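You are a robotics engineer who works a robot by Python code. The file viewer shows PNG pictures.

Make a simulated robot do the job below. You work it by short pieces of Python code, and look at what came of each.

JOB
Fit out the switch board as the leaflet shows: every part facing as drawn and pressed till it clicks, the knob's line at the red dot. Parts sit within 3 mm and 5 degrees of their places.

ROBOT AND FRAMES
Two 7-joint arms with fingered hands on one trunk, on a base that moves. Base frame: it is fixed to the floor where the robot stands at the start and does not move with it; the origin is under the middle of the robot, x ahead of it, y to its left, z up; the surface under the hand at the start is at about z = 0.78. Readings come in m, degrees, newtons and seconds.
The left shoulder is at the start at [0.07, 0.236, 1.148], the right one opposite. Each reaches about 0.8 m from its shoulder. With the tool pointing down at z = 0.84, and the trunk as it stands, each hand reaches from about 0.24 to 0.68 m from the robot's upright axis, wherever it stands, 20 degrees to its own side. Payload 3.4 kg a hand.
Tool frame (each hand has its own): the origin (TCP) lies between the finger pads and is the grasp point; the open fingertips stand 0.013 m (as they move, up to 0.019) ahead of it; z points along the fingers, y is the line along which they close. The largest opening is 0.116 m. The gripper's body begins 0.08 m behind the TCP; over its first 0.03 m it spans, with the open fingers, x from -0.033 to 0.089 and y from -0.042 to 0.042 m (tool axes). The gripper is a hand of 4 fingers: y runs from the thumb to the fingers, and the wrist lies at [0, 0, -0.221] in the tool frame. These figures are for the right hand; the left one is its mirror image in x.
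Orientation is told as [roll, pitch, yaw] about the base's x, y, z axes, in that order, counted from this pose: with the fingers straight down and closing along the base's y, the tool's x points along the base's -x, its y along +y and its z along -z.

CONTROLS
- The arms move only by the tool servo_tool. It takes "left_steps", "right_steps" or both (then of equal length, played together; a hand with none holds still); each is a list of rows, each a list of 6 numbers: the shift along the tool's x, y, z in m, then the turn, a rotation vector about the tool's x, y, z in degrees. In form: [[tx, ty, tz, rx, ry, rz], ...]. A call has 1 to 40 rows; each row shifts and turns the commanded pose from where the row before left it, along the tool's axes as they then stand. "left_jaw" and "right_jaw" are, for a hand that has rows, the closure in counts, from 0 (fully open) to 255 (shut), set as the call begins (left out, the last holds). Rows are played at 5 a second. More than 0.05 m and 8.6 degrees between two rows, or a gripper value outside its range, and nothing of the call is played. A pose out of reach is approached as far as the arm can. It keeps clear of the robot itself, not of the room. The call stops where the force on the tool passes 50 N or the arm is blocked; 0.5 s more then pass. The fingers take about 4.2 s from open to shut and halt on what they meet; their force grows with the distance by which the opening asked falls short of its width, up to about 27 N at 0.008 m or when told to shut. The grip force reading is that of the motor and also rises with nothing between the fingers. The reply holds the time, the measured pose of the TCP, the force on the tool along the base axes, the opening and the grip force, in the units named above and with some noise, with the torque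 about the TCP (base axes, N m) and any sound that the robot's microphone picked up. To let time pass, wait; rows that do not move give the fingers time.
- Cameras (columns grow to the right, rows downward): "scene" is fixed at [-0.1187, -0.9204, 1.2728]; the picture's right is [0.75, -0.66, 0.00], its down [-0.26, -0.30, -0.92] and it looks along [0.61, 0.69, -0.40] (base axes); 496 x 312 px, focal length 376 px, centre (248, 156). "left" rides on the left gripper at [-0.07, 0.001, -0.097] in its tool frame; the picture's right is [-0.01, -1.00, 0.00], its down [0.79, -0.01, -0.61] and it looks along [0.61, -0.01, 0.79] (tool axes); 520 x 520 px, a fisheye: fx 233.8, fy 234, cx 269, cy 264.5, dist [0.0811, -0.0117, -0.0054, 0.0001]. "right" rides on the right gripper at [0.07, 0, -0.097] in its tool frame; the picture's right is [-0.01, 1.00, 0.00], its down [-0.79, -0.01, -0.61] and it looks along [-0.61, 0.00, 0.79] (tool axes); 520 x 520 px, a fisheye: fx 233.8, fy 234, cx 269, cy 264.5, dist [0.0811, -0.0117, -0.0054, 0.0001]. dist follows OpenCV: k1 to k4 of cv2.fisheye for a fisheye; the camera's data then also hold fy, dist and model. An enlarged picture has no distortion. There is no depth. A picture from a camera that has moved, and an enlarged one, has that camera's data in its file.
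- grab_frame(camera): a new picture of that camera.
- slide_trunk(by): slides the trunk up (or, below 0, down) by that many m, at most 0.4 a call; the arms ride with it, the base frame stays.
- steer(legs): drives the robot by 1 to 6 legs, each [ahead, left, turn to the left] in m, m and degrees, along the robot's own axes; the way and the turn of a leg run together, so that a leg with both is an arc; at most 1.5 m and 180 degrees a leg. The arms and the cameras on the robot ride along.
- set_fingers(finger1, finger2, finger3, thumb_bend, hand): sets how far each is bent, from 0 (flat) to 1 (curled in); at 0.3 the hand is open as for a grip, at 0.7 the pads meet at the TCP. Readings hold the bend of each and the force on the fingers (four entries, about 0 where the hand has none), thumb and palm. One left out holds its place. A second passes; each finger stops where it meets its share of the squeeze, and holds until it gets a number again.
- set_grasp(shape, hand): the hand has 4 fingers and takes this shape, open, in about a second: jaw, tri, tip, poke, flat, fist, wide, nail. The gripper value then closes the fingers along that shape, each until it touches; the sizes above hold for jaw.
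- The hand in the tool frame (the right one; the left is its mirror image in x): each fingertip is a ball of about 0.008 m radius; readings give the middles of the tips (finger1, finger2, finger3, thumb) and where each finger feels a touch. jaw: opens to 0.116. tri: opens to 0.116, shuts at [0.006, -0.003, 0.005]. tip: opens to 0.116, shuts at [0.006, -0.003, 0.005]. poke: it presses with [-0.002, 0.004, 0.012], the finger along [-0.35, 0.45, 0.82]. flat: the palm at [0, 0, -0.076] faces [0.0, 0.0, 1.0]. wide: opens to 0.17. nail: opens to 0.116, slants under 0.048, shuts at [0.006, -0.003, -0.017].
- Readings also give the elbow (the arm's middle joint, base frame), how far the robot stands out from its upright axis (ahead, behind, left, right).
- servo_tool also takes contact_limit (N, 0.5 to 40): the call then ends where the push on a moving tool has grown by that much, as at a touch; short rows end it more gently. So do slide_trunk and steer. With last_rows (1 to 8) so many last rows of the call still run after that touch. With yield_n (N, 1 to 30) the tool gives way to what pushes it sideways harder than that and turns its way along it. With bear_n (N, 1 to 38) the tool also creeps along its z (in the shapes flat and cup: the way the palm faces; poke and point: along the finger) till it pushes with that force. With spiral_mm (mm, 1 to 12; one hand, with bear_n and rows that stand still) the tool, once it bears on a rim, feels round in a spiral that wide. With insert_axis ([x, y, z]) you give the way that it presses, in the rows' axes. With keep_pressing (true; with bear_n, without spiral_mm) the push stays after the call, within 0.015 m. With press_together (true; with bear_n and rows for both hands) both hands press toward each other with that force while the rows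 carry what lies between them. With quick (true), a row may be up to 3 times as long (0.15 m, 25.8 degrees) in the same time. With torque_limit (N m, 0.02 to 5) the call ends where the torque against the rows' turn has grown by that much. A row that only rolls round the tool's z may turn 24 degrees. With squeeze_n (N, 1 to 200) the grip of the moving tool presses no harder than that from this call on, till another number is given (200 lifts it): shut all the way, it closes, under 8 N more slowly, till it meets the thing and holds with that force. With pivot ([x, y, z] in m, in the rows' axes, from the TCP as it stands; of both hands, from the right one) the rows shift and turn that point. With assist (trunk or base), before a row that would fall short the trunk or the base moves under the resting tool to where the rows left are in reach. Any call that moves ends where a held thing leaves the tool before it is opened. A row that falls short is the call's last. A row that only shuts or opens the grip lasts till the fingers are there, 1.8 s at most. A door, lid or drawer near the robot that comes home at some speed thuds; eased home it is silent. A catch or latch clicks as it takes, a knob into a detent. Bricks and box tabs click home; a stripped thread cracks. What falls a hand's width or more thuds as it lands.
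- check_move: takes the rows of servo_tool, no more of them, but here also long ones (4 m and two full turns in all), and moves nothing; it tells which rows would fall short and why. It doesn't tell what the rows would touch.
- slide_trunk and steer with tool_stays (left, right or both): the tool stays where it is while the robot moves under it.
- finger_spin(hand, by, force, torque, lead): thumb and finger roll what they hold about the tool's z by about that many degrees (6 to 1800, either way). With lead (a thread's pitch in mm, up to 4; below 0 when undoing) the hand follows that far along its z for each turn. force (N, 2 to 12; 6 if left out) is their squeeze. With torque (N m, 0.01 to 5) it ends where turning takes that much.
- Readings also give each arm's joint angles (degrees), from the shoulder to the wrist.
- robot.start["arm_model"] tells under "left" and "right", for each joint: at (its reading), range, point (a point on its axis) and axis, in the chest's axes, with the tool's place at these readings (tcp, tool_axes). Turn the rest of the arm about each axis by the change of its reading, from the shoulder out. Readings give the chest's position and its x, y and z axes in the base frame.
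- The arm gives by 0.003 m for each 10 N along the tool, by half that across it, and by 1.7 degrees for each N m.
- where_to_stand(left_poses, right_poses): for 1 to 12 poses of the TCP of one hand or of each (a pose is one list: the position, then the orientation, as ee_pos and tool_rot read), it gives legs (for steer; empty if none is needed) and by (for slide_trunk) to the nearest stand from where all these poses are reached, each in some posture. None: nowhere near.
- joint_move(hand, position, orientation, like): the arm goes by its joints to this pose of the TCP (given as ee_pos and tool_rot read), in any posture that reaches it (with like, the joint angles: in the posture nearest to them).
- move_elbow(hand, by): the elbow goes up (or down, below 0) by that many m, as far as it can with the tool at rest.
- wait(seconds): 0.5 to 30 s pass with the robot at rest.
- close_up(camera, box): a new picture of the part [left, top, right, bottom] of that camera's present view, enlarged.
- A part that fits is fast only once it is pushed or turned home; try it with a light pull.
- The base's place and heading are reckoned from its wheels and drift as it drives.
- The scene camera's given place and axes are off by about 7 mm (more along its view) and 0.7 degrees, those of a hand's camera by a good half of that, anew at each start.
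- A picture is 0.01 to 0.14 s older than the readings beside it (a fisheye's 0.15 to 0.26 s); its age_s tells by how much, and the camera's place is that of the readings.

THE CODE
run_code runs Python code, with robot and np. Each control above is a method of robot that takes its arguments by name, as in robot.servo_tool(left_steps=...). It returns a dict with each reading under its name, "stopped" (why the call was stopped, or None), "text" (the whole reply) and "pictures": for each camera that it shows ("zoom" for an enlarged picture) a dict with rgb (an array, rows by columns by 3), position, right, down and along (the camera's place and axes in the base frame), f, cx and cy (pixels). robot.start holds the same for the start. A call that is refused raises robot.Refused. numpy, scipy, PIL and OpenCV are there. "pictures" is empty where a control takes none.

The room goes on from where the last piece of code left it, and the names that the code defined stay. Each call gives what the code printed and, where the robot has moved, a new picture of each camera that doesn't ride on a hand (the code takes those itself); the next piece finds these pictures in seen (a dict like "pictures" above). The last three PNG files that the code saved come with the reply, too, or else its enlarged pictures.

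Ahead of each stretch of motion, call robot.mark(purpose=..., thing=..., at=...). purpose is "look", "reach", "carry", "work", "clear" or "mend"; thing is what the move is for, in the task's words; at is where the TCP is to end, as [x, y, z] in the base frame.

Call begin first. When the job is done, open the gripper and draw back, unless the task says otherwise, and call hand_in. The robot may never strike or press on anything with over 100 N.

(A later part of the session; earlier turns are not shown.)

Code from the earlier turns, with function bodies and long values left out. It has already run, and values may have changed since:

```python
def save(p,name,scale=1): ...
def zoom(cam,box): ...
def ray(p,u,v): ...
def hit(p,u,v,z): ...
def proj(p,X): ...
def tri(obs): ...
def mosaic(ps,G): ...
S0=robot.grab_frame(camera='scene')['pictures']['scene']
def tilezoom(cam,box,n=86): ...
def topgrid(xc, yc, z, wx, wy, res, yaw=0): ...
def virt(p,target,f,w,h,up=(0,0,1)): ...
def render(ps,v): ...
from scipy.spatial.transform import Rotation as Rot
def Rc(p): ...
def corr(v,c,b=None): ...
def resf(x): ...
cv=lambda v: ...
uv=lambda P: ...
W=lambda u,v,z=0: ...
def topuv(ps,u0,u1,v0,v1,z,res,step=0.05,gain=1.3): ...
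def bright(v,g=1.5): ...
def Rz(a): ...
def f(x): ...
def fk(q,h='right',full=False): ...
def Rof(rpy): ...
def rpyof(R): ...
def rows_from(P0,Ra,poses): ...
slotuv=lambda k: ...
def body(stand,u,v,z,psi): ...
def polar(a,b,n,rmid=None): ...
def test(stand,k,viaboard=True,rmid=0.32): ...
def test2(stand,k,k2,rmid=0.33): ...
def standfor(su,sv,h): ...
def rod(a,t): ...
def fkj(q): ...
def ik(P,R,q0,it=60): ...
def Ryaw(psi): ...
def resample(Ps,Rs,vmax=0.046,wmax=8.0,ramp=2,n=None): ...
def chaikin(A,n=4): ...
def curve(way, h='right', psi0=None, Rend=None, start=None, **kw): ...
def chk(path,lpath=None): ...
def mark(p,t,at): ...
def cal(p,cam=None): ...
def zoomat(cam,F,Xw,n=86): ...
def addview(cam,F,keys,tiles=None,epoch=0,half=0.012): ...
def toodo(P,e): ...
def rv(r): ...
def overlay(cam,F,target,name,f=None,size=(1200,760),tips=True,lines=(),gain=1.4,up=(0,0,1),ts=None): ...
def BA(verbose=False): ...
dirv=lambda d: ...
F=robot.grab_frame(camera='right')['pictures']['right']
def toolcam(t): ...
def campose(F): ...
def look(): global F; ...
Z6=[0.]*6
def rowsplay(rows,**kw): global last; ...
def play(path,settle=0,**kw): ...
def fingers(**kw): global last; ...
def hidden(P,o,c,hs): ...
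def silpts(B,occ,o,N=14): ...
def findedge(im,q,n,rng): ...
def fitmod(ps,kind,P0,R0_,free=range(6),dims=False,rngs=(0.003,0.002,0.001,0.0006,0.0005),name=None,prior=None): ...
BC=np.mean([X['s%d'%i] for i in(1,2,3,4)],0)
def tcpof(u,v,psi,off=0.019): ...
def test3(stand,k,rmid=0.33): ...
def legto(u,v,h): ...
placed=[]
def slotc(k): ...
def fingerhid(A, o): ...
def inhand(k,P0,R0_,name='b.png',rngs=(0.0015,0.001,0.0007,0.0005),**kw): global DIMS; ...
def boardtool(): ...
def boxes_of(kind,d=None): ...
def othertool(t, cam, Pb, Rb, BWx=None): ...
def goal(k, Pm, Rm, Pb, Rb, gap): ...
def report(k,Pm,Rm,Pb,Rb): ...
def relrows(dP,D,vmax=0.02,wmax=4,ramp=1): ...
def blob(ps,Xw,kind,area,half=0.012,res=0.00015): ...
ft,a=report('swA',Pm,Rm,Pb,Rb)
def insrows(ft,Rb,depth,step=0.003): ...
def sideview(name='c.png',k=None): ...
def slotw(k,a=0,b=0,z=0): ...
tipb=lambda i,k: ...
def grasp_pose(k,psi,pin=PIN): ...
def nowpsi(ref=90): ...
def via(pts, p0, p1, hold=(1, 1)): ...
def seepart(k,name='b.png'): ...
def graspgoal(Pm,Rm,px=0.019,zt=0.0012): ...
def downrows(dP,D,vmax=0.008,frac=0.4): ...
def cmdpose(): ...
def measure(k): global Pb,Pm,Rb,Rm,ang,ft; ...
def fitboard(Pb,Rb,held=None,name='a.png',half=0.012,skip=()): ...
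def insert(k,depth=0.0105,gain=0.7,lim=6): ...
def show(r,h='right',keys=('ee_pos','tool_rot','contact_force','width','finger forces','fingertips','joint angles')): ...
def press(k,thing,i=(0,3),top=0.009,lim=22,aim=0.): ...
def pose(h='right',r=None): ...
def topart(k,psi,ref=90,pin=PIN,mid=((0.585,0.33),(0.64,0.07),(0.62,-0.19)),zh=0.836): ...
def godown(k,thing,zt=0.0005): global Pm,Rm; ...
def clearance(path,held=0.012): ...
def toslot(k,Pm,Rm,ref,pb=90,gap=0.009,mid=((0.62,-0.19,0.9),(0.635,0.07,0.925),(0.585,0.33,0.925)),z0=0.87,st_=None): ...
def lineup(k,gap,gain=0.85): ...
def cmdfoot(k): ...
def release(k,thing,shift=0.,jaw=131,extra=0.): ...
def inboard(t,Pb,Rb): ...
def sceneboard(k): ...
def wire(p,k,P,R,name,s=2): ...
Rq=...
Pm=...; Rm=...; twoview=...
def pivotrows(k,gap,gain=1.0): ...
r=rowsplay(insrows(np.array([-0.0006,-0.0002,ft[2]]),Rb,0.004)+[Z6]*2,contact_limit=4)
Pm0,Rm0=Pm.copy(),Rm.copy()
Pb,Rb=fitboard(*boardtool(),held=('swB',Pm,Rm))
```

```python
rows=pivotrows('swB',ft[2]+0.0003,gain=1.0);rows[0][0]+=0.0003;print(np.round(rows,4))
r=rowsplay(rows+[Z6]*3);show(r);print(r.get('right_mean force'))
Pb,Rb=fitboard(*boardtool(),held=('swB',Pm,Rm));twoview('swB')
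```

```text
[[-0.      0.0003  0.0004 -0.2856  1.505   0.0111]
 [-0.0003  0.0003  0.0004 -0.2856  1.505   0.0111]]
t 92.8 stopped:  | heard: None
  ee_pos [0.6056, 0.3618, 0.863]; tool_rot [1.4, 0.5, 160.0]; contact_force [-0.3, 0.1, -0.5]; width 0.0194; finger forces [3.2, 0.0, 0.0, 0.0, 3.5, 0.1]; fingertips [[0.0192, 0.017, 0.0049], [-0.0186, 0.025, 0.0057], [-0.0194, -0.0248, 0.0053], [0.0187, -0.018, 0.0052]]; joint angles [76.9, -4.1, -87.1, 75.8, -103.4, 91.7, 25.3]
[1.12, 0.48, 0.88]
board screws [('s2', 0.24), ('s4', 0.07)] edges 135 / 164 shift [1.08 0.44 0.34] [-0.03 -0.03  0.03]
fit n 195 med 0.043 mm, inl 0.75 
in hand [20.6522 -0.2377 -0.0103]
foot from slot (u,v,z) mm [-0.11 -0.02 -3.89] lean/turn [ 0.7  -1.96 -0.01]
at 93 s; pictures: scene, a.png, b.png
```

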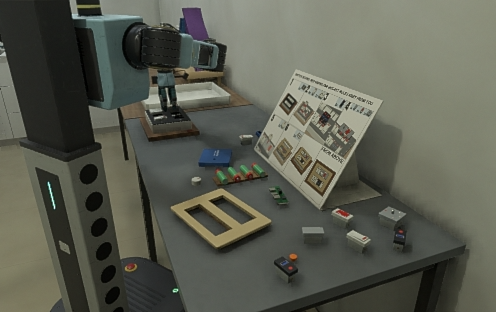

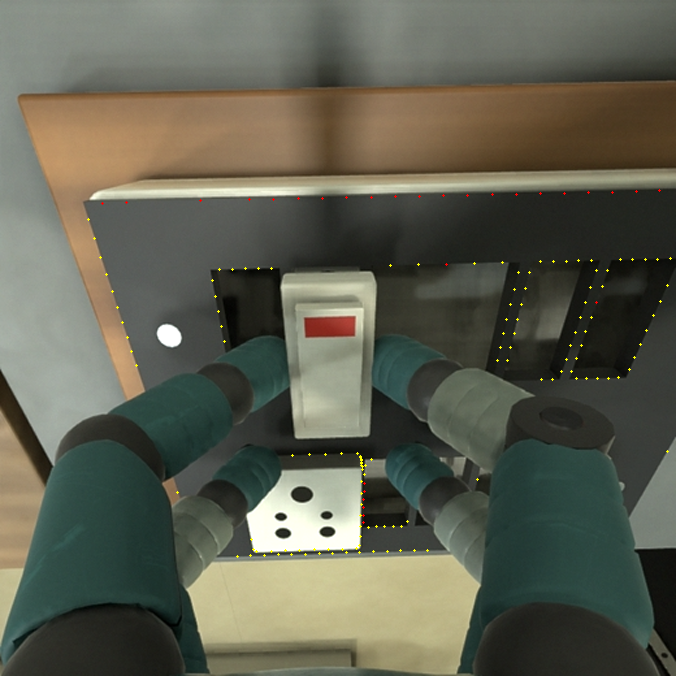

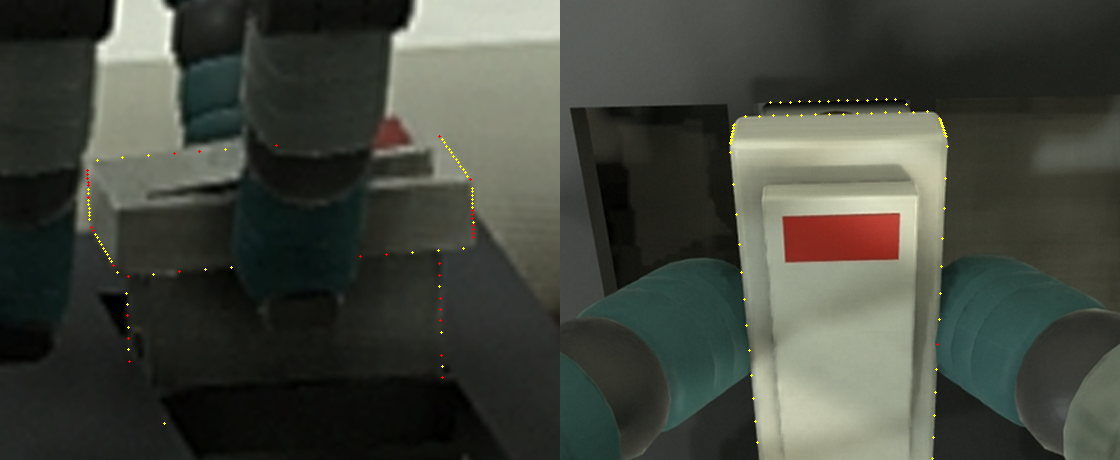

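```python
rows=pivotrows('swB',ft[2]-0.001);dn=list(-Rm[:,2]*0.002)+[0,0,0]
r=rowsplay(rows+[dn]*4+[Z6],contact_limit=4);show(r)
Pb,Rb=fitboard(*boardtool(),held=('swB',Pm,Rm));twoview('swB')
```

```text
t 94.7 stopped: stopped in row 7 (right hand): the force on the tool changed by as much as  | heard: None
  ee_pos [0.605, 0.3626, 0.859]; tool_rot [2.2, -1.7, 160.0]; contact_force [-0.6, -1.3, 0.2]; width 0.019; finger forces [5.4, 0.0, 0.0, 0.0, 4.7, 0.0]; fingertips [[0.0192, 0.017, 0.0049], [-0.0186, 0.025, 0.0057], [-0.0194, -0.0248, 0.0053], [0.0186, -0.0171, 0.0033]]; joint angles [76.4, -4.7, -86.6, 73.2, -101.9, 91.7, 23.2]
board screws [('s2', 0.3), ('s4', 0.06)] edges 124 / 164 shift [ 0.66 -0.17  0.58] [ 0.07 -0.02  0.05]
fit n 177 med 0.047 mm, inl 0.74 
in hand [20.6721  0.4025 -0.2136]
foot from slot (u,v,z) mm [-0.12 -0.02 -7.21] lean/turn [-0.11 -1.19 -1.13]
at 95 s; pictures: scene, a.png, b.png
```

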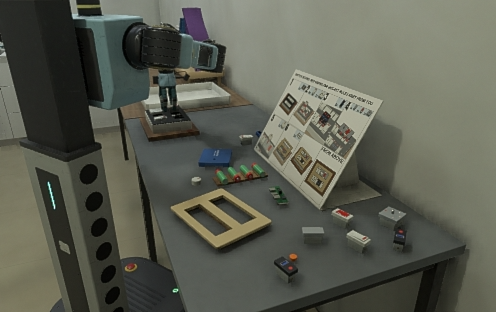

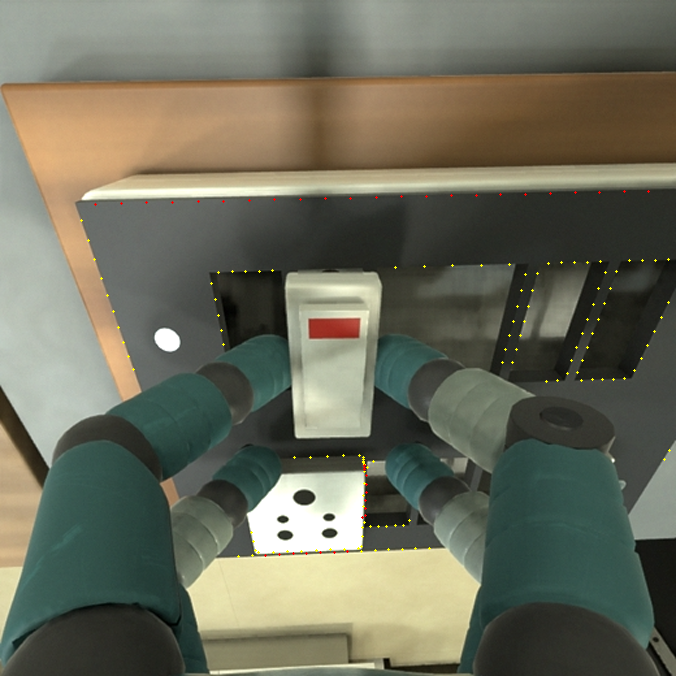

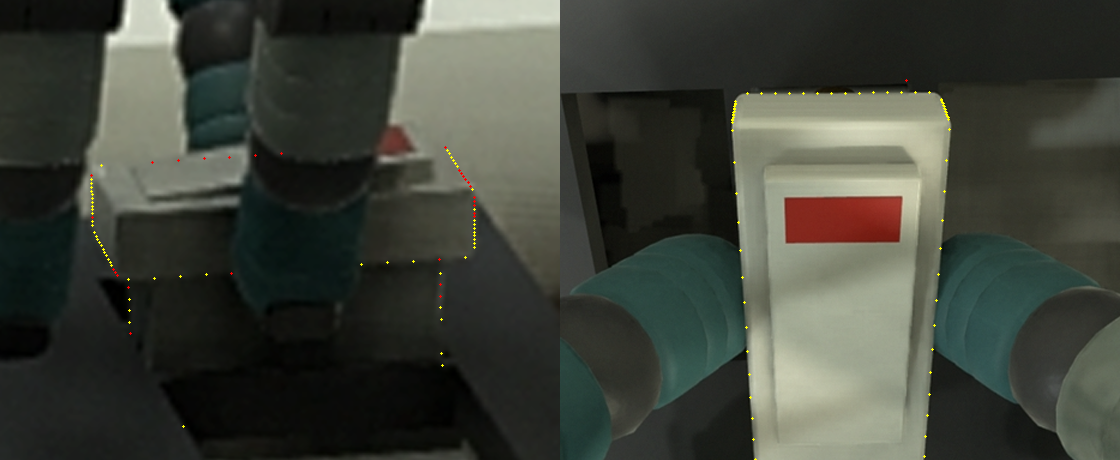

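```python
B3=lambda a,b,c:list(Rb@np.array([a,b,c])/1e3)+[0,0,0]
r=rowsplay([B3(0.5,-0.7,-1.2),B3(0.3,0,-1.5),B3(-0.5,0,-1.5),B3(0,0,-1.5),Z6],contact_limit=8);show(r)
Pb,Rb=fitboard(*boardtool(),held=('swB',Pm,Rm));twoview('swB')
```

```text
t 96.2 stopped:  | heard: None
  ee_pos [0.6069, 0.3624, 0.8541]; tool_rot [2.2, -1.6, 160.0]; contact_force [-0.8, -1.9, 1.4]; width 0.0191; finger forces [5.4, 0.1, 0.1, 0.0, 3.7, 0.0]; fingertips [[0.0196, 0.0165, 0.0052], [-0.0186, 0.025, 0.0057], [-0.0194, -0.0248, 0.0053], [0.0171, -0.0172, 0.0062]]; joint angles [75.9, -4.5, -87.1, 73.2, -102.3, 91.1, 23.1]
board screws [('s2', 0.23), ('s4', 0.05)] edges 123 / 157 shift [ 0.68 -0.93  0.63] [-0.01 -0.1   0.15]
fit n 180 med 0.051 mm, inl 0.80 
in hand [19.732  -0.785  -3.0471]
foot from slot (u,v,z) mm [ 0.33  0.3  -9.87] lean/turn [ 0.12 -2.71 -0.43]
at 96 s; pictures: scene, a.png, b.png
```

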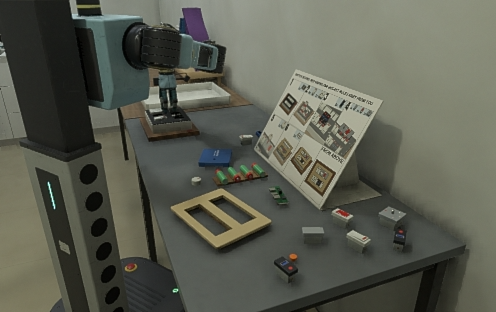

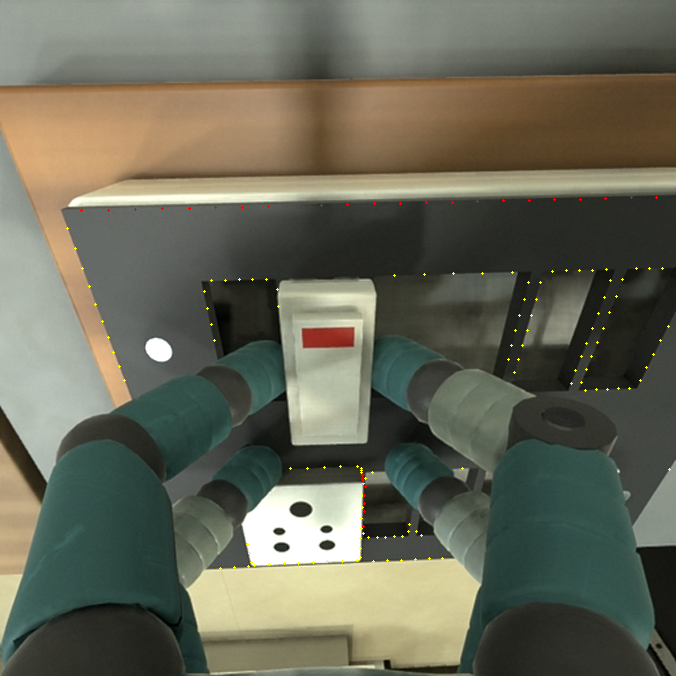

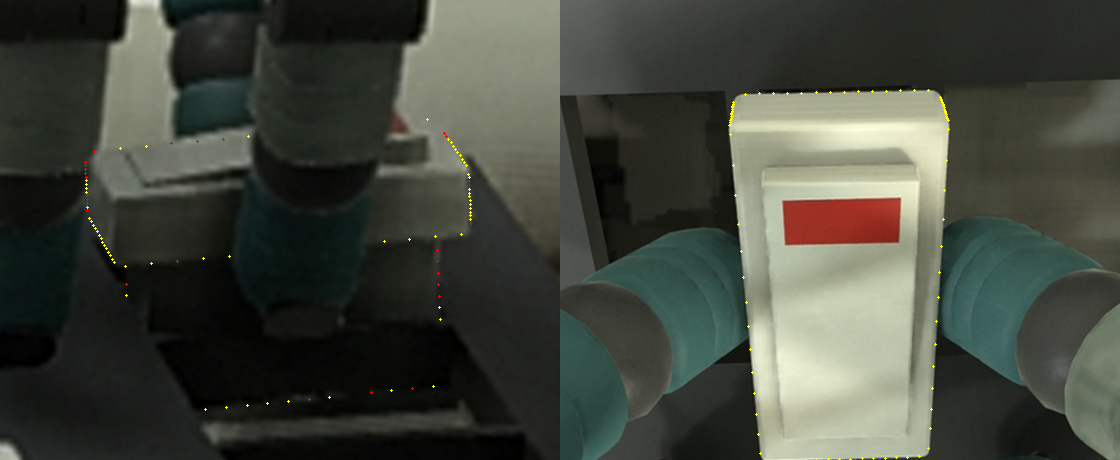

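```python
release('swB','switch',shift=-0.0105,jaw=181,extra=0.005)
mark('work','switch',pose()[0]-[0,0,0.016])
r=fingers(finger1=0.69);show(r)
Pb,Rb=fitboard(*boardtool(),skip=['swB']);print(tipb(0,'swB'),tipb(3,'swB'));sideview(k='swB')
```

```text
t 98.1 stopped:  | heard: None
  ee_pos [0.6101, 0.3714, 0.8804]; contact_force [-0.3, 0.8, 0.4]; width 0.0324
t 98.9 stopped:  | heard: None
  ee_pos [0.6101, 0.3714, 0.8805]; tool_rot [0.1, -0.2, 160.5]; contact_force [0.5, 0.6, 0.4]; width 0.0212; finger forces [0.1, 0.1, 0.0, 0.1, 0.1, 0.0]; fingertips [[0.019, 0.0109, 0.0053], [-0.0186, 0.025, 0.0057], [-0.0194, -0.0248, 0.0053], [0.0184, -0.0252, 0.0045]]; joint angles [78.5, -5.2, -85.7, 74.0, -102.3, 91.8, 23.9]
board screws [('s2', 0.26), ('s4', 0.06)] edges 151 / 182 shift [ 1.58  0.11 -0.74] [ 0.01 -0.07  0.01]
[-2.4 -0.1 36.5] [-3.1 36.  37.3]
at 99 s; pictures: scene, a.png, c.png
```

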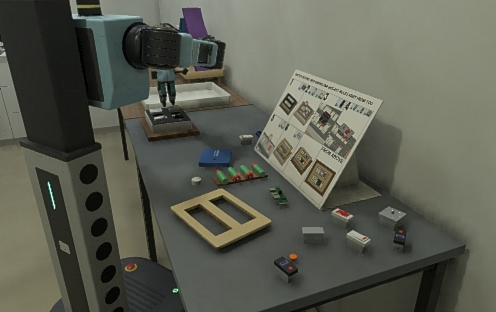

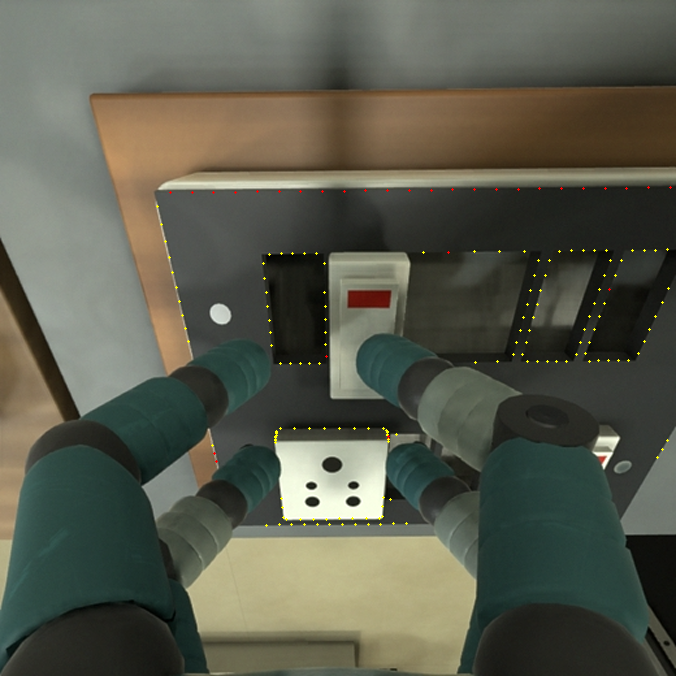

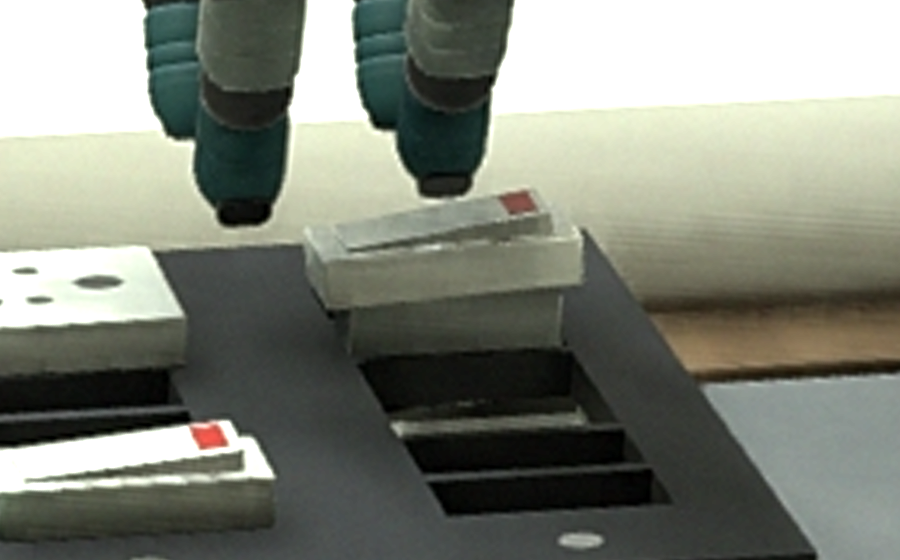

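```python
def press(k,thing,i=(0,3),top=0.009,lim=22,aim=(0.,0.)):
    t=np.mean([tipb(j,k) for j in i],0)/1e3;d=t[2]-0.0105-top;P,R=pose();mark('work',thing,P-[0,0,d])
    n=max(1,int(np.ceil((d-0.002)/0.004)));lat=np.array([aim[0]-t[0],aim[1]-t[1],-0.002])
    rows=[list(Rb@lat)+[0,0,0]]+[list(-Rb[:,2]*(d-0.002)/n)+[0,0,0]]*n+[list(-Rb[:,2]*0.002)+[0,0,0]]*6
    r=rowsplay(rows,contact_limit=lim);show(r,keys=('ee_pos','contact_force','finger forces'));sideview(k=k);return r
r=press('swB','switch',i=(0,),top=0.011,lim=20,aim=(0.002,0.002))
Pb,Rb=fitboard(*boardtool(),skip=['swB']);print(tipb(0,'swB'))
```

```text
t 101.4 stopped: stopped in row 10 (right hand): the force on the tool changed by as much as | heard: None
  ee_pos [0.6171, 0.3743, 0.8688]; contact_force [0.2, 0.1, 4.1]; finger forces [2.9, 0.0, 0.0, 0.0, 0.0, 0.0]
board screws [('s2', 0.23)] edges 93 / 150 shift [ 0.75 -0.05 -0.3 ] [ 0.15 -0.19 -0.02]
[ 2.3  6.4 24.6]
at 101 s; pictures: scene, c.png, a.png
```

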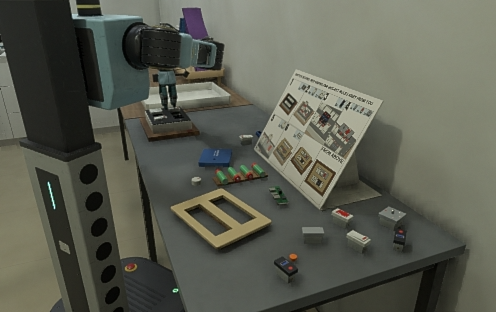

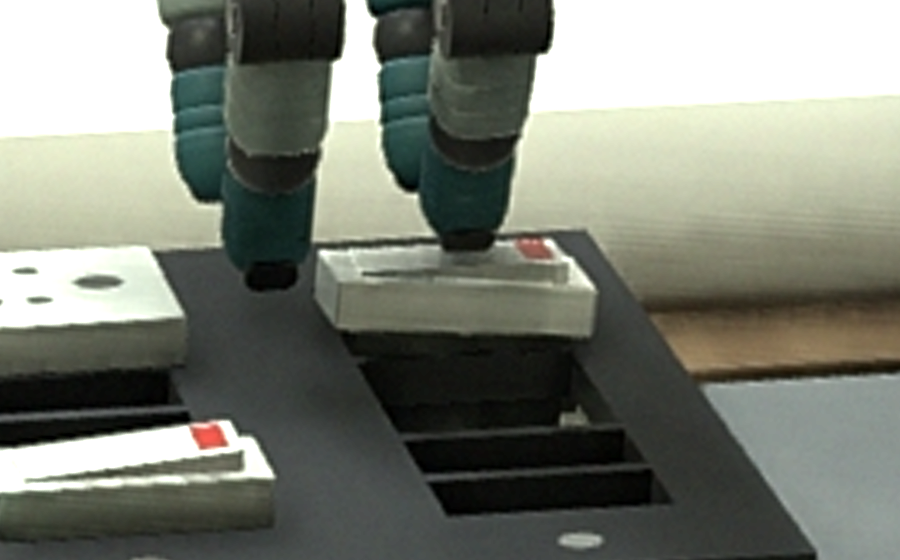

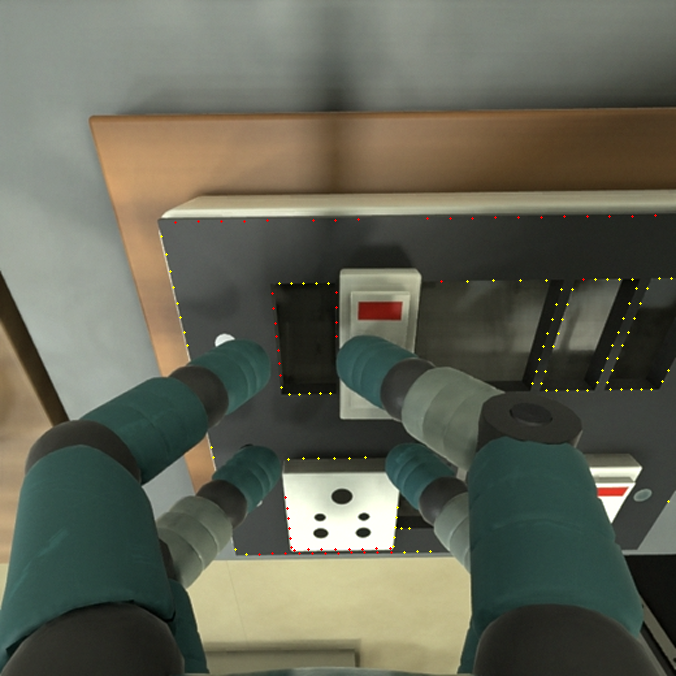

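```python
mark('mend','switch',pose()[0]+W(-0.008,-0.003,0))
r=rowsplay([B3(0,0,4),B3(-4,-1.5,1),B3(-4,-1.5,0),Z6,Z6]);show(r)
def sitting(k,z0=0.012,lean=0):
    global Pb,Rb
    Pb,Rb=fitboard(*boardtool(),skip=[k]);q=proj(toolcam(F),Pb+Rb@(slotc(k)+[0,0,0.008]));hv=inboard(toolcam(zoom('right',[q[0]-70,q[1]-70,q[0]+70,q[1]+70])),Pb,Rb)
    global boxes_of
    keep=boxes_of;boxes_of=lambda kind,d=None:(keep(kind,d)[0][:1],keep(kind,d)[1])
    try: Pq,Rq=fitmod([sceneboard(k),hv],k,slotc(k)+[0,0,z0],rod([0,1,0],np.radians(lean)),rngs=(0.002,0.0015,0.001,0.0007),name='b.png')
    finally: boxes_of=keep
    print(k,'top less seat mm',np.round((Pq-slotc(k)-[0,0,0.009])*1e3,2),'lean',np.round(Rot.from_matrix(Rq).as_euler('xyz',degrees=True),2));return Pq,Rq
sitting('swB',0.012,3);print(tipb(0,'swB'))
```

```text
t 102.5 stopped:  | heard: None
  ee_pos [0.6081, 0.3732, 0.871]; tool_rot [0.1, 0.2, 160.4]; contact_force [0.3, -0.4, 0.3]; width 0.0194; finger forces [0.0, 0.0, 0.0, 0.0, 0.0, 0.0]; fingertips [[0.0193, 0.0098, 0.0051], [-0.0186, 0.025, 0.0057], [-0.0194, -0.0248, 0.0053], [0.0184, -0.0252, 0.0045]]; joint angles [77.9, -5.6, -86.6, 73.6, -102.9, 90.9, 24.2]
board screws [('s2', 0.17), ('s4', 0.02)] edges 133 / 166 shift [0.96 0.58 0.46] [ 0.06 -0.1   0.04]
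fit n 164 med 0.047 mm, inl 0.86 
swB top less seat mm [1.28 1.07 3.21] lean [-1.99  4.15 -0.16]
[-4.1  1.6 28.1]
at 103 s; pictures: scene, a.png, b.png
```

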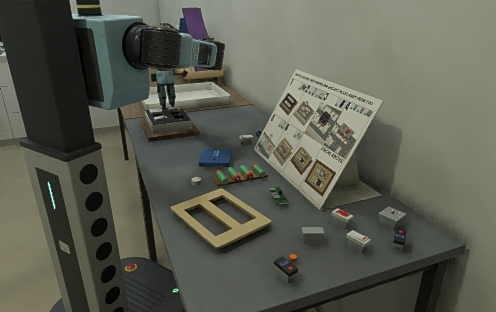

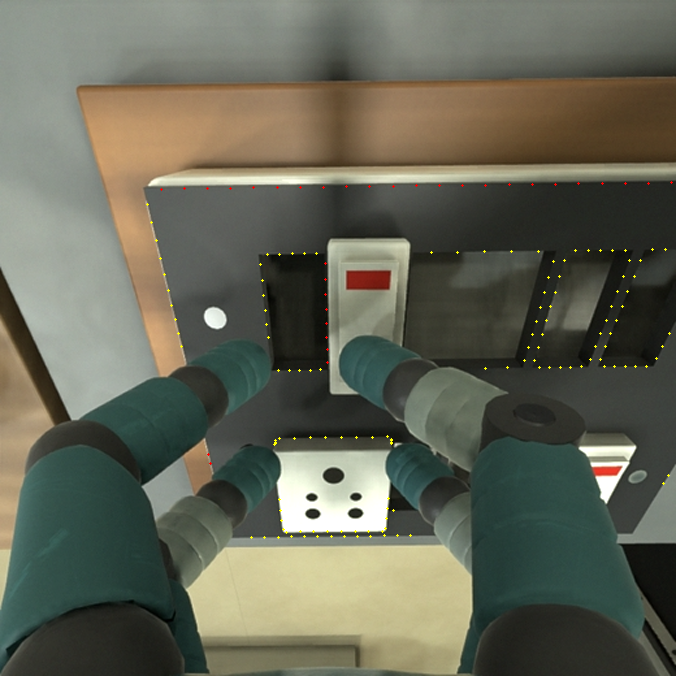

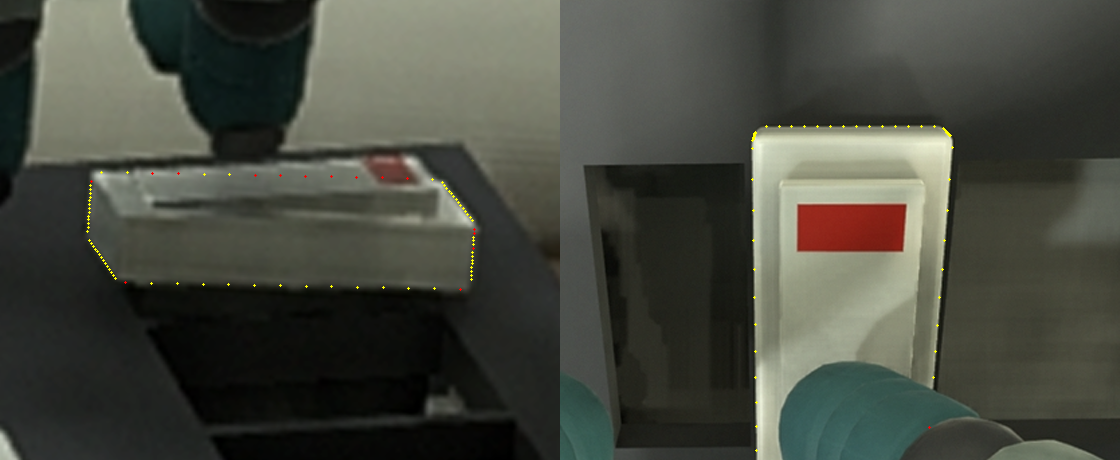

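```python
r=press('swB','switch',i=(0,),top=0.0105,lim=20,aim=(-0.0075,-0.0005))
```

```text
t 104.9 stopped: stopped in row 9 (right hand): the force on the tool changed by as much as  | heard: snap
  ee_pos [0.6032, 0.3728, 0.8646]; contact_force [-1.1, 0.0, 6.4]; finger forces [6.4, 0.0, 0.0, 0.1, 0.0, 0.1]
at 105 s; pictures: scene, c.png
```

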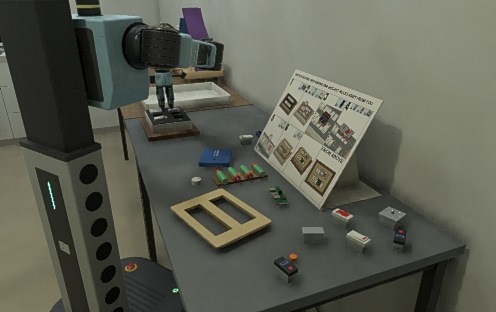

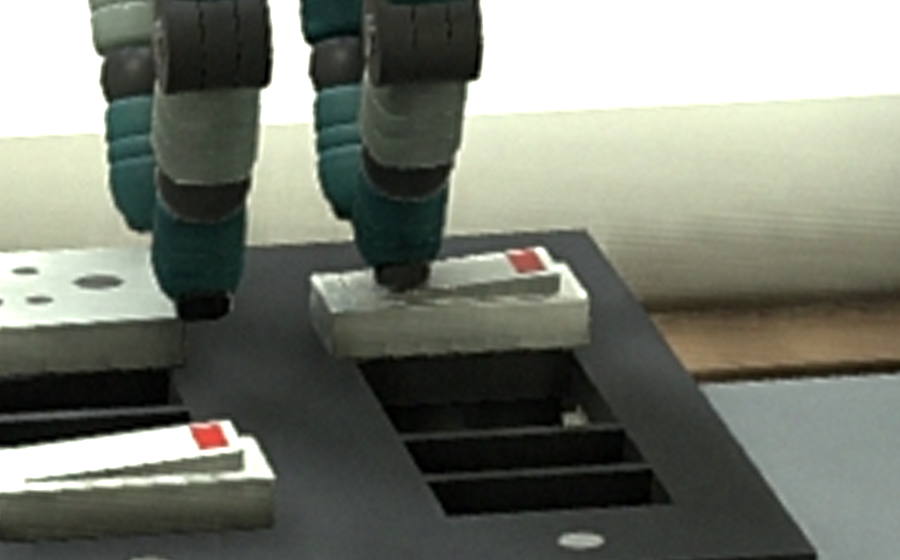

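```python
placed.append('swB');OFF=W(0.0038,0.0,0.0005)
rows,path,ok=topart('swD',87.7,ref=180,mid=((0.58,0.38),))
if ok:
    mark('reach','switch',grasp_pose('swD',87.7)[0]);r=rowsplay(rows+[Z6]*3,right_jaw=131,squeeze_n=14);show(r)
    Pm,Rm=seepart('swD');save(F,'a.png',1.5)
```

```text
16 (0.027, 0.135) every row is in reach
t 108.9 stopped:  | heard: None
  ee_pos [0.705, 0.02, 0.8347]; tool_rot [-0.1, 0.2, 68.1]; contact_force [0.0, -1.1, 0.9]; width 0.0564; finger forces [0.0, 0.0, 0.0, 0.0, 0.1, 0.1]; fingertips [[0.0187, 0.0356, 0.0055], [-0.0187, 0.0361, 0.0051], [-0.0191, -0.0363, 0.0042], [0.018, -0.0369, 0.0054]]; joint angles [64.3, 63.7, -77.6, 114.8, -104.9, 85.0, 88.2]
fit n 118 med 0.026 mm, inl 0.98 
in hand [17.64 -1.16 27.79] [-0.17 -0.22  0.72] foot [17.53 -1.07 56.79]
seen less expected (u,v,z) mm [ 0.2  1.  -0.4] [0.   0.   0.59]
at 109 s; pictures: scene, b.png, a.png
```

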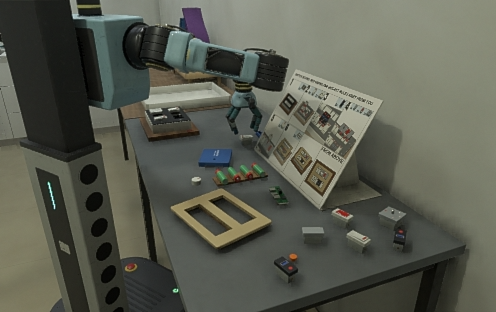

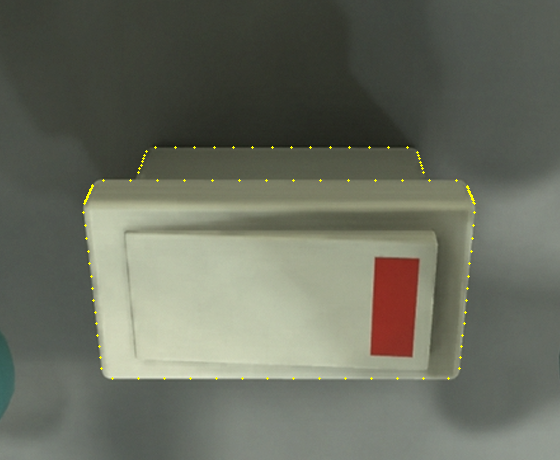

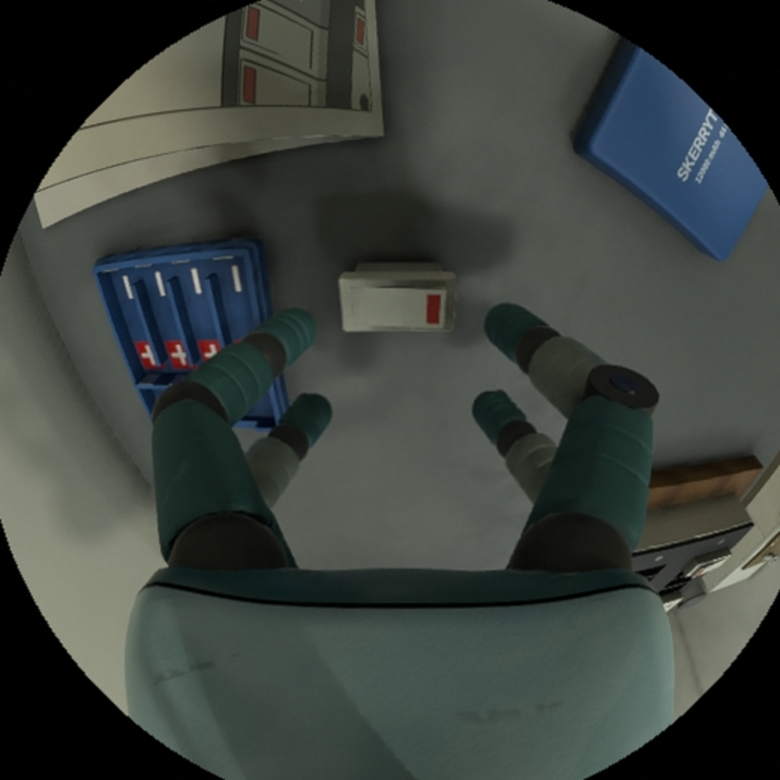

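```python
print(uv(hit(cal(F),268/1.5,300/1.5,0.795)),uv(pose()[0]))
def godown(k,thing,zt=0.0012):
    global Pm,Rm
    dP,D=graspgoal(Pm,Rm,zt=zt);P,R=pose();mark('reach',thing,P+R@dP)
    r=rowsplay(downrows(dP,D,0.010)+[Z6]*3);show(r,keys=('ee_pos','contact_force','finger forces'))
    Pm,Rm=seepart(k);return abs(Pm[0]-0.019)<0.003 and abs(Pm[1])<0.0025 and -0.002<Pm[2]<0.0026
def pinch(k,b=0.568):
    global Pm,Rm
    r=fingers(finger1=b+0.002-Pm[1]*6.9,thumb_bend=b-0.002+Pm[1]*6.9);show(r);Rm_=Rm
    Pm,Rm=inhand(k,Pm,Rm,rngs=(0.004,0.002,0.001,0.0007,0.0005));Rm=Rm_;f=r['right_finger forces'];return min(f[0],f[4])>2.5
if godown('swD','switch'): pinch('swD')
```

```text
[0.7144 0.2371 0.795 ] [0.6565 0.2572 0.8352]
t 110.4 stopped:  | heard: None
  ee_pos [0.7099, 0.0191, 0.8097]; contact_force [0.6, 0.7, 0.2]; finger forces [0.1, 0.0, 0.0, 0.1, 0.0, 0.0]
fit n 120 med 0.026 mm, inl 0.98 
in hand [19.56  2.06  1.6 ] [ 0.17  0.33 -0.19] foot [19.72  1.98 30.6 ]
seen less expected (u,v,z) mm [0.6 0.8 0.1] [-0.    0.    0.72]
t 111.6 stopped:  | heard: None
  ee_pos [0.71, 0.0191, 0.8097]; tool_rot [0.1, -0.3, 67.2]; contact_force [-0.1, 0.2, 0.3]; width 0.0422; finger forces [3.2, 0.0, 0.1, 0.0, 3.2, 0.1]; fingertips [[0.0191, 0.0313, 0.0049], [-0.0187, 0.0361, 0.0051], [-0.0191, -0.0363, 0.0042], [0.0201, -0.0263, 0.0045]]; joint angles [61.7, 62.6, -78.8, 112.0, -107.1, 81.5, 88.0]
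fit n 120 med 0.029 mm, inl 0.95 
in hand [19.83  1.29  1.24] [0.42 1.11 0.81] foot [20.39  1.08 30.23]
at 112 s; pictures: scene, b.png
```

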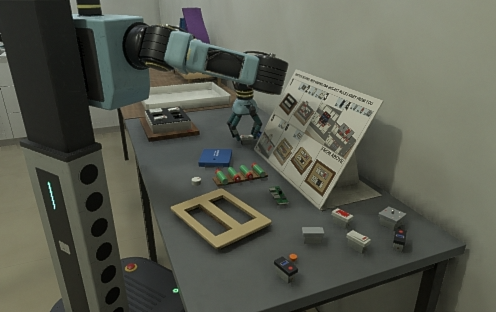

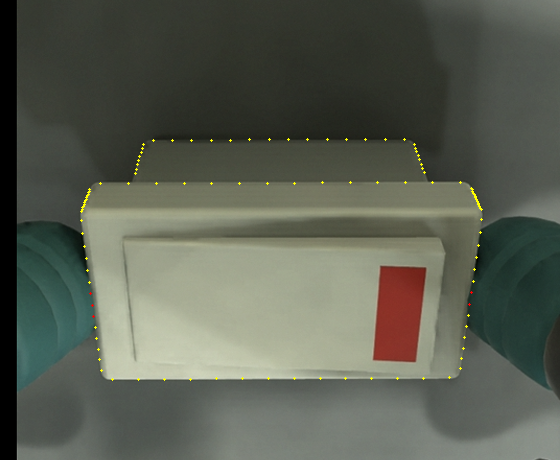

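```python
Pm[1]=0.0022
rows,path,ok=toslot('swD',Pm,Rm,88,pb=270,gap=0.010,mid=((0.59,0.36,0.915),),z0=0.875)
print(np.array([np.r_[uv(P+R@Pm)-uv(slotw('swD'))] for P,R in path[-7:]]))
if ok:
    mark('carry','switch',path[-1][0]-[0,0,0.02]);r=rowsplay(rows+[Z6]*3);show(r);measure('swD');sideview(k='swD');cf=cmdfoot('swD')
```

```text
28 (0.028, 0.133) every row is in reach
[[ 0.042  -0.0525  0.0812]
 [ 0.0316 -0.0387  0.0803]
 [ 0.0209 -0.0252  0.0786]
 [ 0.0102 -0.0121  0.0752]
 [ 0.0021 -0.0024  0.069 ]
 [-0.      0.      0.0502]
 [ 0.      0.      0.039 ]]
t 117.9 stopped:  | heard: None
  ee_pos [0.624, 0.3572, 0.8779]; tool_rot [0.0, -0.3, -110.0]; contact_force [-0.5, 0.9, 0.0]; width 0.0422; finger forces [3.3, 0.1, 0.0, 0.0, 3.3, 0.0]; fingertips [[0.0191, 0.0313, 0.0049], [-0.0187, 0.0361, 0.0051], [-0.0191, -0.0363, 0.0042], [0.0189, -0.0272, 0.0035]]; joint angles [80.2, -1.9, -87.8, 75.9, -100.0, 90.2, -66.6]
fit n 120 med 0.025 mm, inl 0.91 
in hand [19.84  1.42  1.29] [0.86 1.06 0.89] foot [20.38  0.99 30.28]
board screws [('s2', 0.19), ('s3', 0.04), ('s4', 0.03)] edges 132 / 179 shift [ 0.85  0.52 -0.39] [ 0.01 -0.07 -0.02]
foot from slot (u,v,z) mm [-0.96 -2.47  9.65] lean/turn [ 0.9   1.04 -1.19]
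reading less camera pose (u,v,z) [ 0.3  0.8 -0.5] seen less camera pose [-0.5 -0.9 -0.4]
commanded foot [-1.82  0.21  9.6 ]
at 118 s; pictures: scene, b.png, a.png, c.png
```

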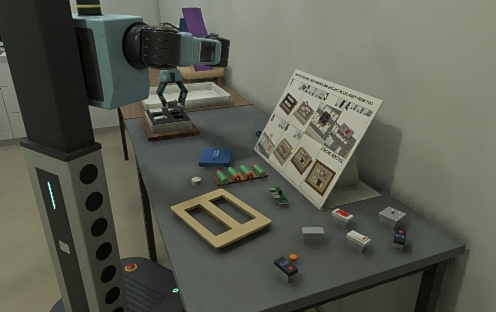

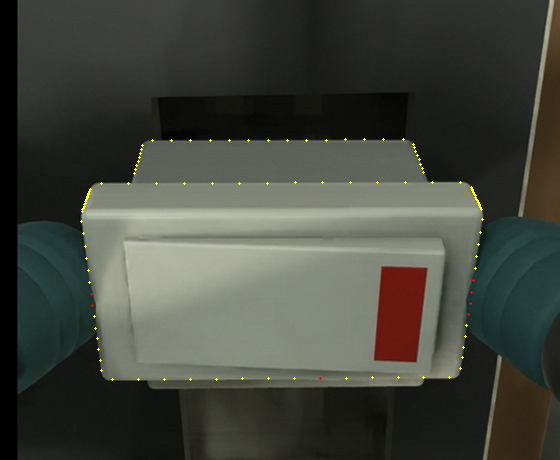

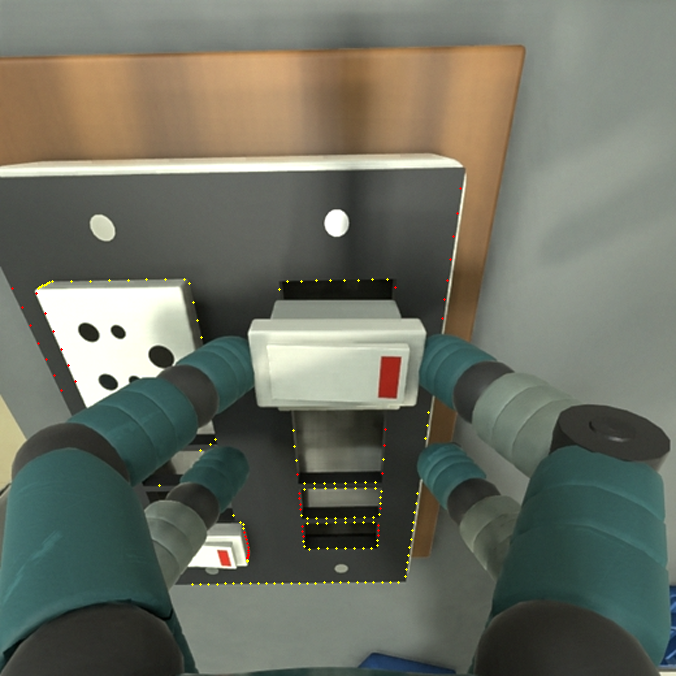

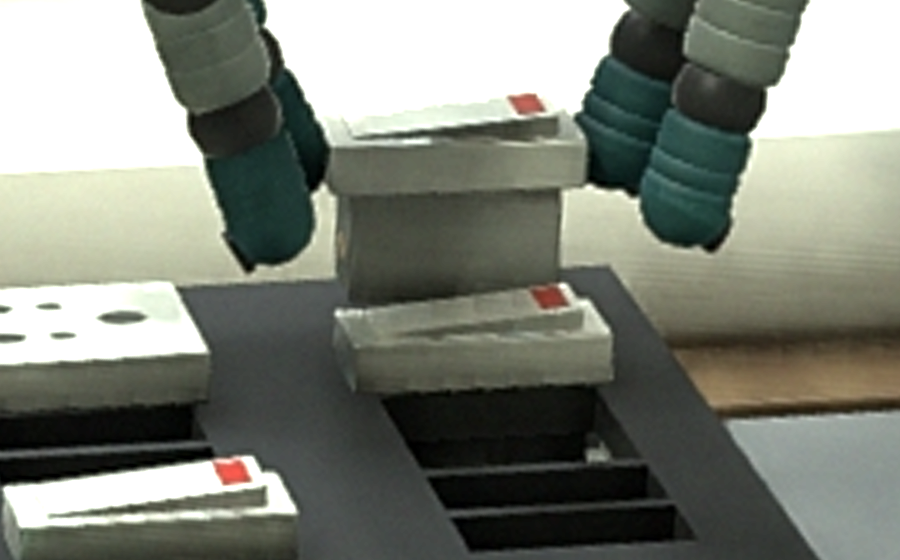

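```python
def lineup(k,gap,lat):
    dP,D=goal(k,Pm,Rm,Pb,Rb,gap);dP=dP+Rb@np.array([ft[0]+lat[0]/1e3,ft[1]+lat[1]/1e3,0])
    r=rowsplay(downrows(dP,D,0.004,0.6)+[Z6]*3);print('t',r['time_s'],r['stopped'],r.get('right_mean force'));measure(k);return cmdfoot(k)
cf=lineup('swD',0.0025,(1.3,1.8))
```

```text
t 119.2 None [0.19, 0.0, -0.68]
fit n 120 med 0.025 mm, inl 0.93 
in hand [19.86  1.45  1.17] [0.85 1.07 0.9 ] foot [20.41  1.02 30.16]
board screws [('s2', 0.08), ('s3', 0.02)] edges 132 / 167 shift [ 0.35  0.96 -0.7 ] [0.01 0.03 0.09]
foot from slot (u,v,z) mm [-0.78 -0.1   2.71] lean/turn [-0.35 -0.13  0.33]
reading less camera pose (u,v,z) [0.9 1.1 0.5] seen less camera pose [-0.9 -0.4 -0.7]
commanded foot [-0.29  2.08  2.53]
at 119 s; pictures: scene, b.png, a.png
```

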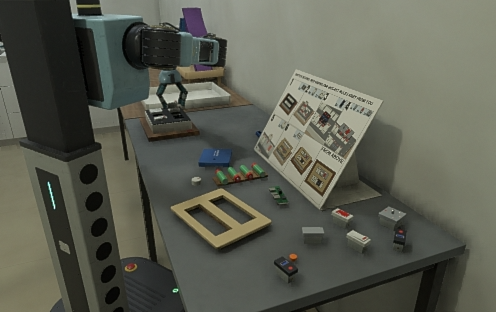

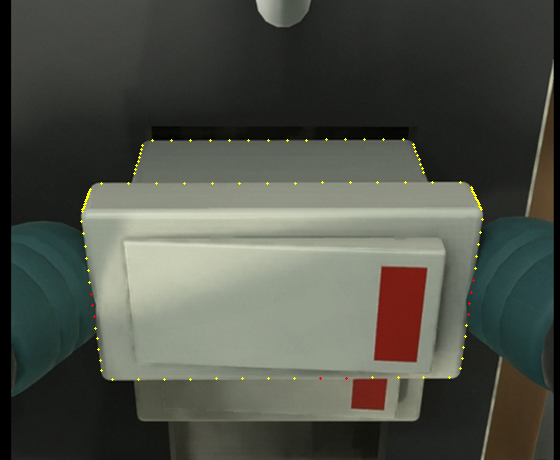

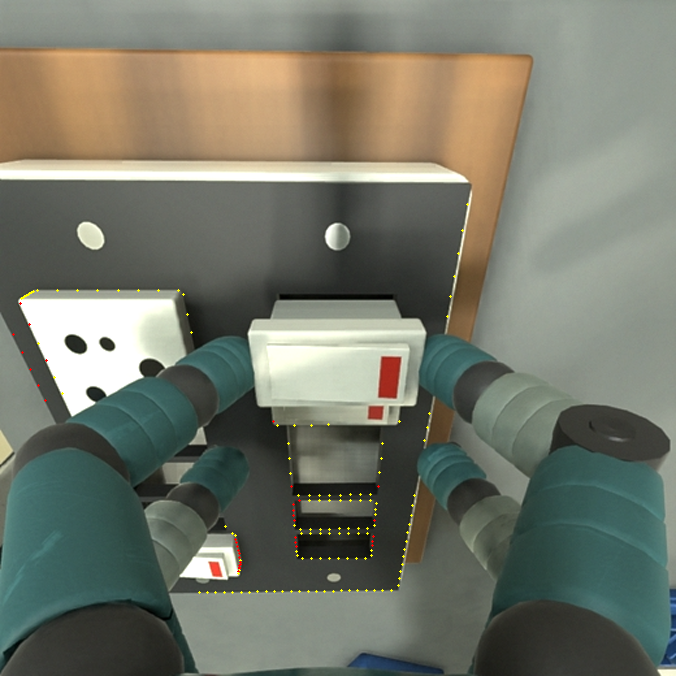

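```python
def stepin(k,depth,lat,lim=3.5):
    global Pm,Rm,Pb,Rb,ft,ang
    d=ft[2]*1e3+depth;n=max(1,int(np.ceil((d-0.7)/2.2)))
    r=rowsplay([B3(lat[0],lat[1],-0.7)]+[B3(0,0,-(d-0.7)/n)]*n+[Z6]*2,contact_limit=lim);show(r,keys=('ee_pos','finger forces','fingertips'));print('force uvz',uv(np.array(r['right_contact_force'])),r.get('right_mean force'))
    Pb,Rb=fitboard(*boardtool(),held=(k,Pm,Rm));print('as gripped:',end=' ');ft,ang=report(k,Pm,Rm,Pb,Rb)
    global boxes_of
    keep=boxes_of;boxes_of=lambda kind,d=None:(keep(kind,d)[0][:1],keep(kind,d)[1])
    try: P2,R2=inhand(k,Pm,Rm)
    finally: boxes_of=keep
    print('by flange:',end=' ');report(k,P2,R2,Pb,Rb);sideview(k=k);return r
r=stepin('swD',4,(0.7,-0.2))
```

```text
t 120.6 stopped:  | heard: None
  ee_pos [0.6246, 0.3598, 0.8649]; finger forces [3.4, 0.0, 0.0, 0.1, 3.5, 0.0]; fingertips [[0.0191, 0.0313, 0.0049], [-0.0187, 0.0361, 0.0051], [-0.0191, -0.0363, 0.0042], [0.0189, -0.0272, 0.0035]]
force uvz [ 0.8882 -0.1054 -0.1   ] [0.06, -0.29, -0.25]
board screws [('s2', 0.2), ('s3', 0.05), ('s4', 0.28)] edges 134 / 172 shift [0.43 0.26 0.75] [-0.08 -0.06 -0.09]
as gripped: foot from slot (u,v,z) mm [-0.26  1.3  -3.21] lean/turn [-0.16 -0.08  0.22]
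fit n 90 med 0.029 mm, inl 0.86 
in hand [20.01  1.5   1.2 ] [ 1.2  -1.32  0.97] foot [19.34  0.89 30.18]
by flange: foot from slot (u,v,z) mm [-0.37  0.24 -3.21] lean/turn [-2.55  0.24  0.12]
at 121 s; pictures: scene, a.png, b.png, c.png
```

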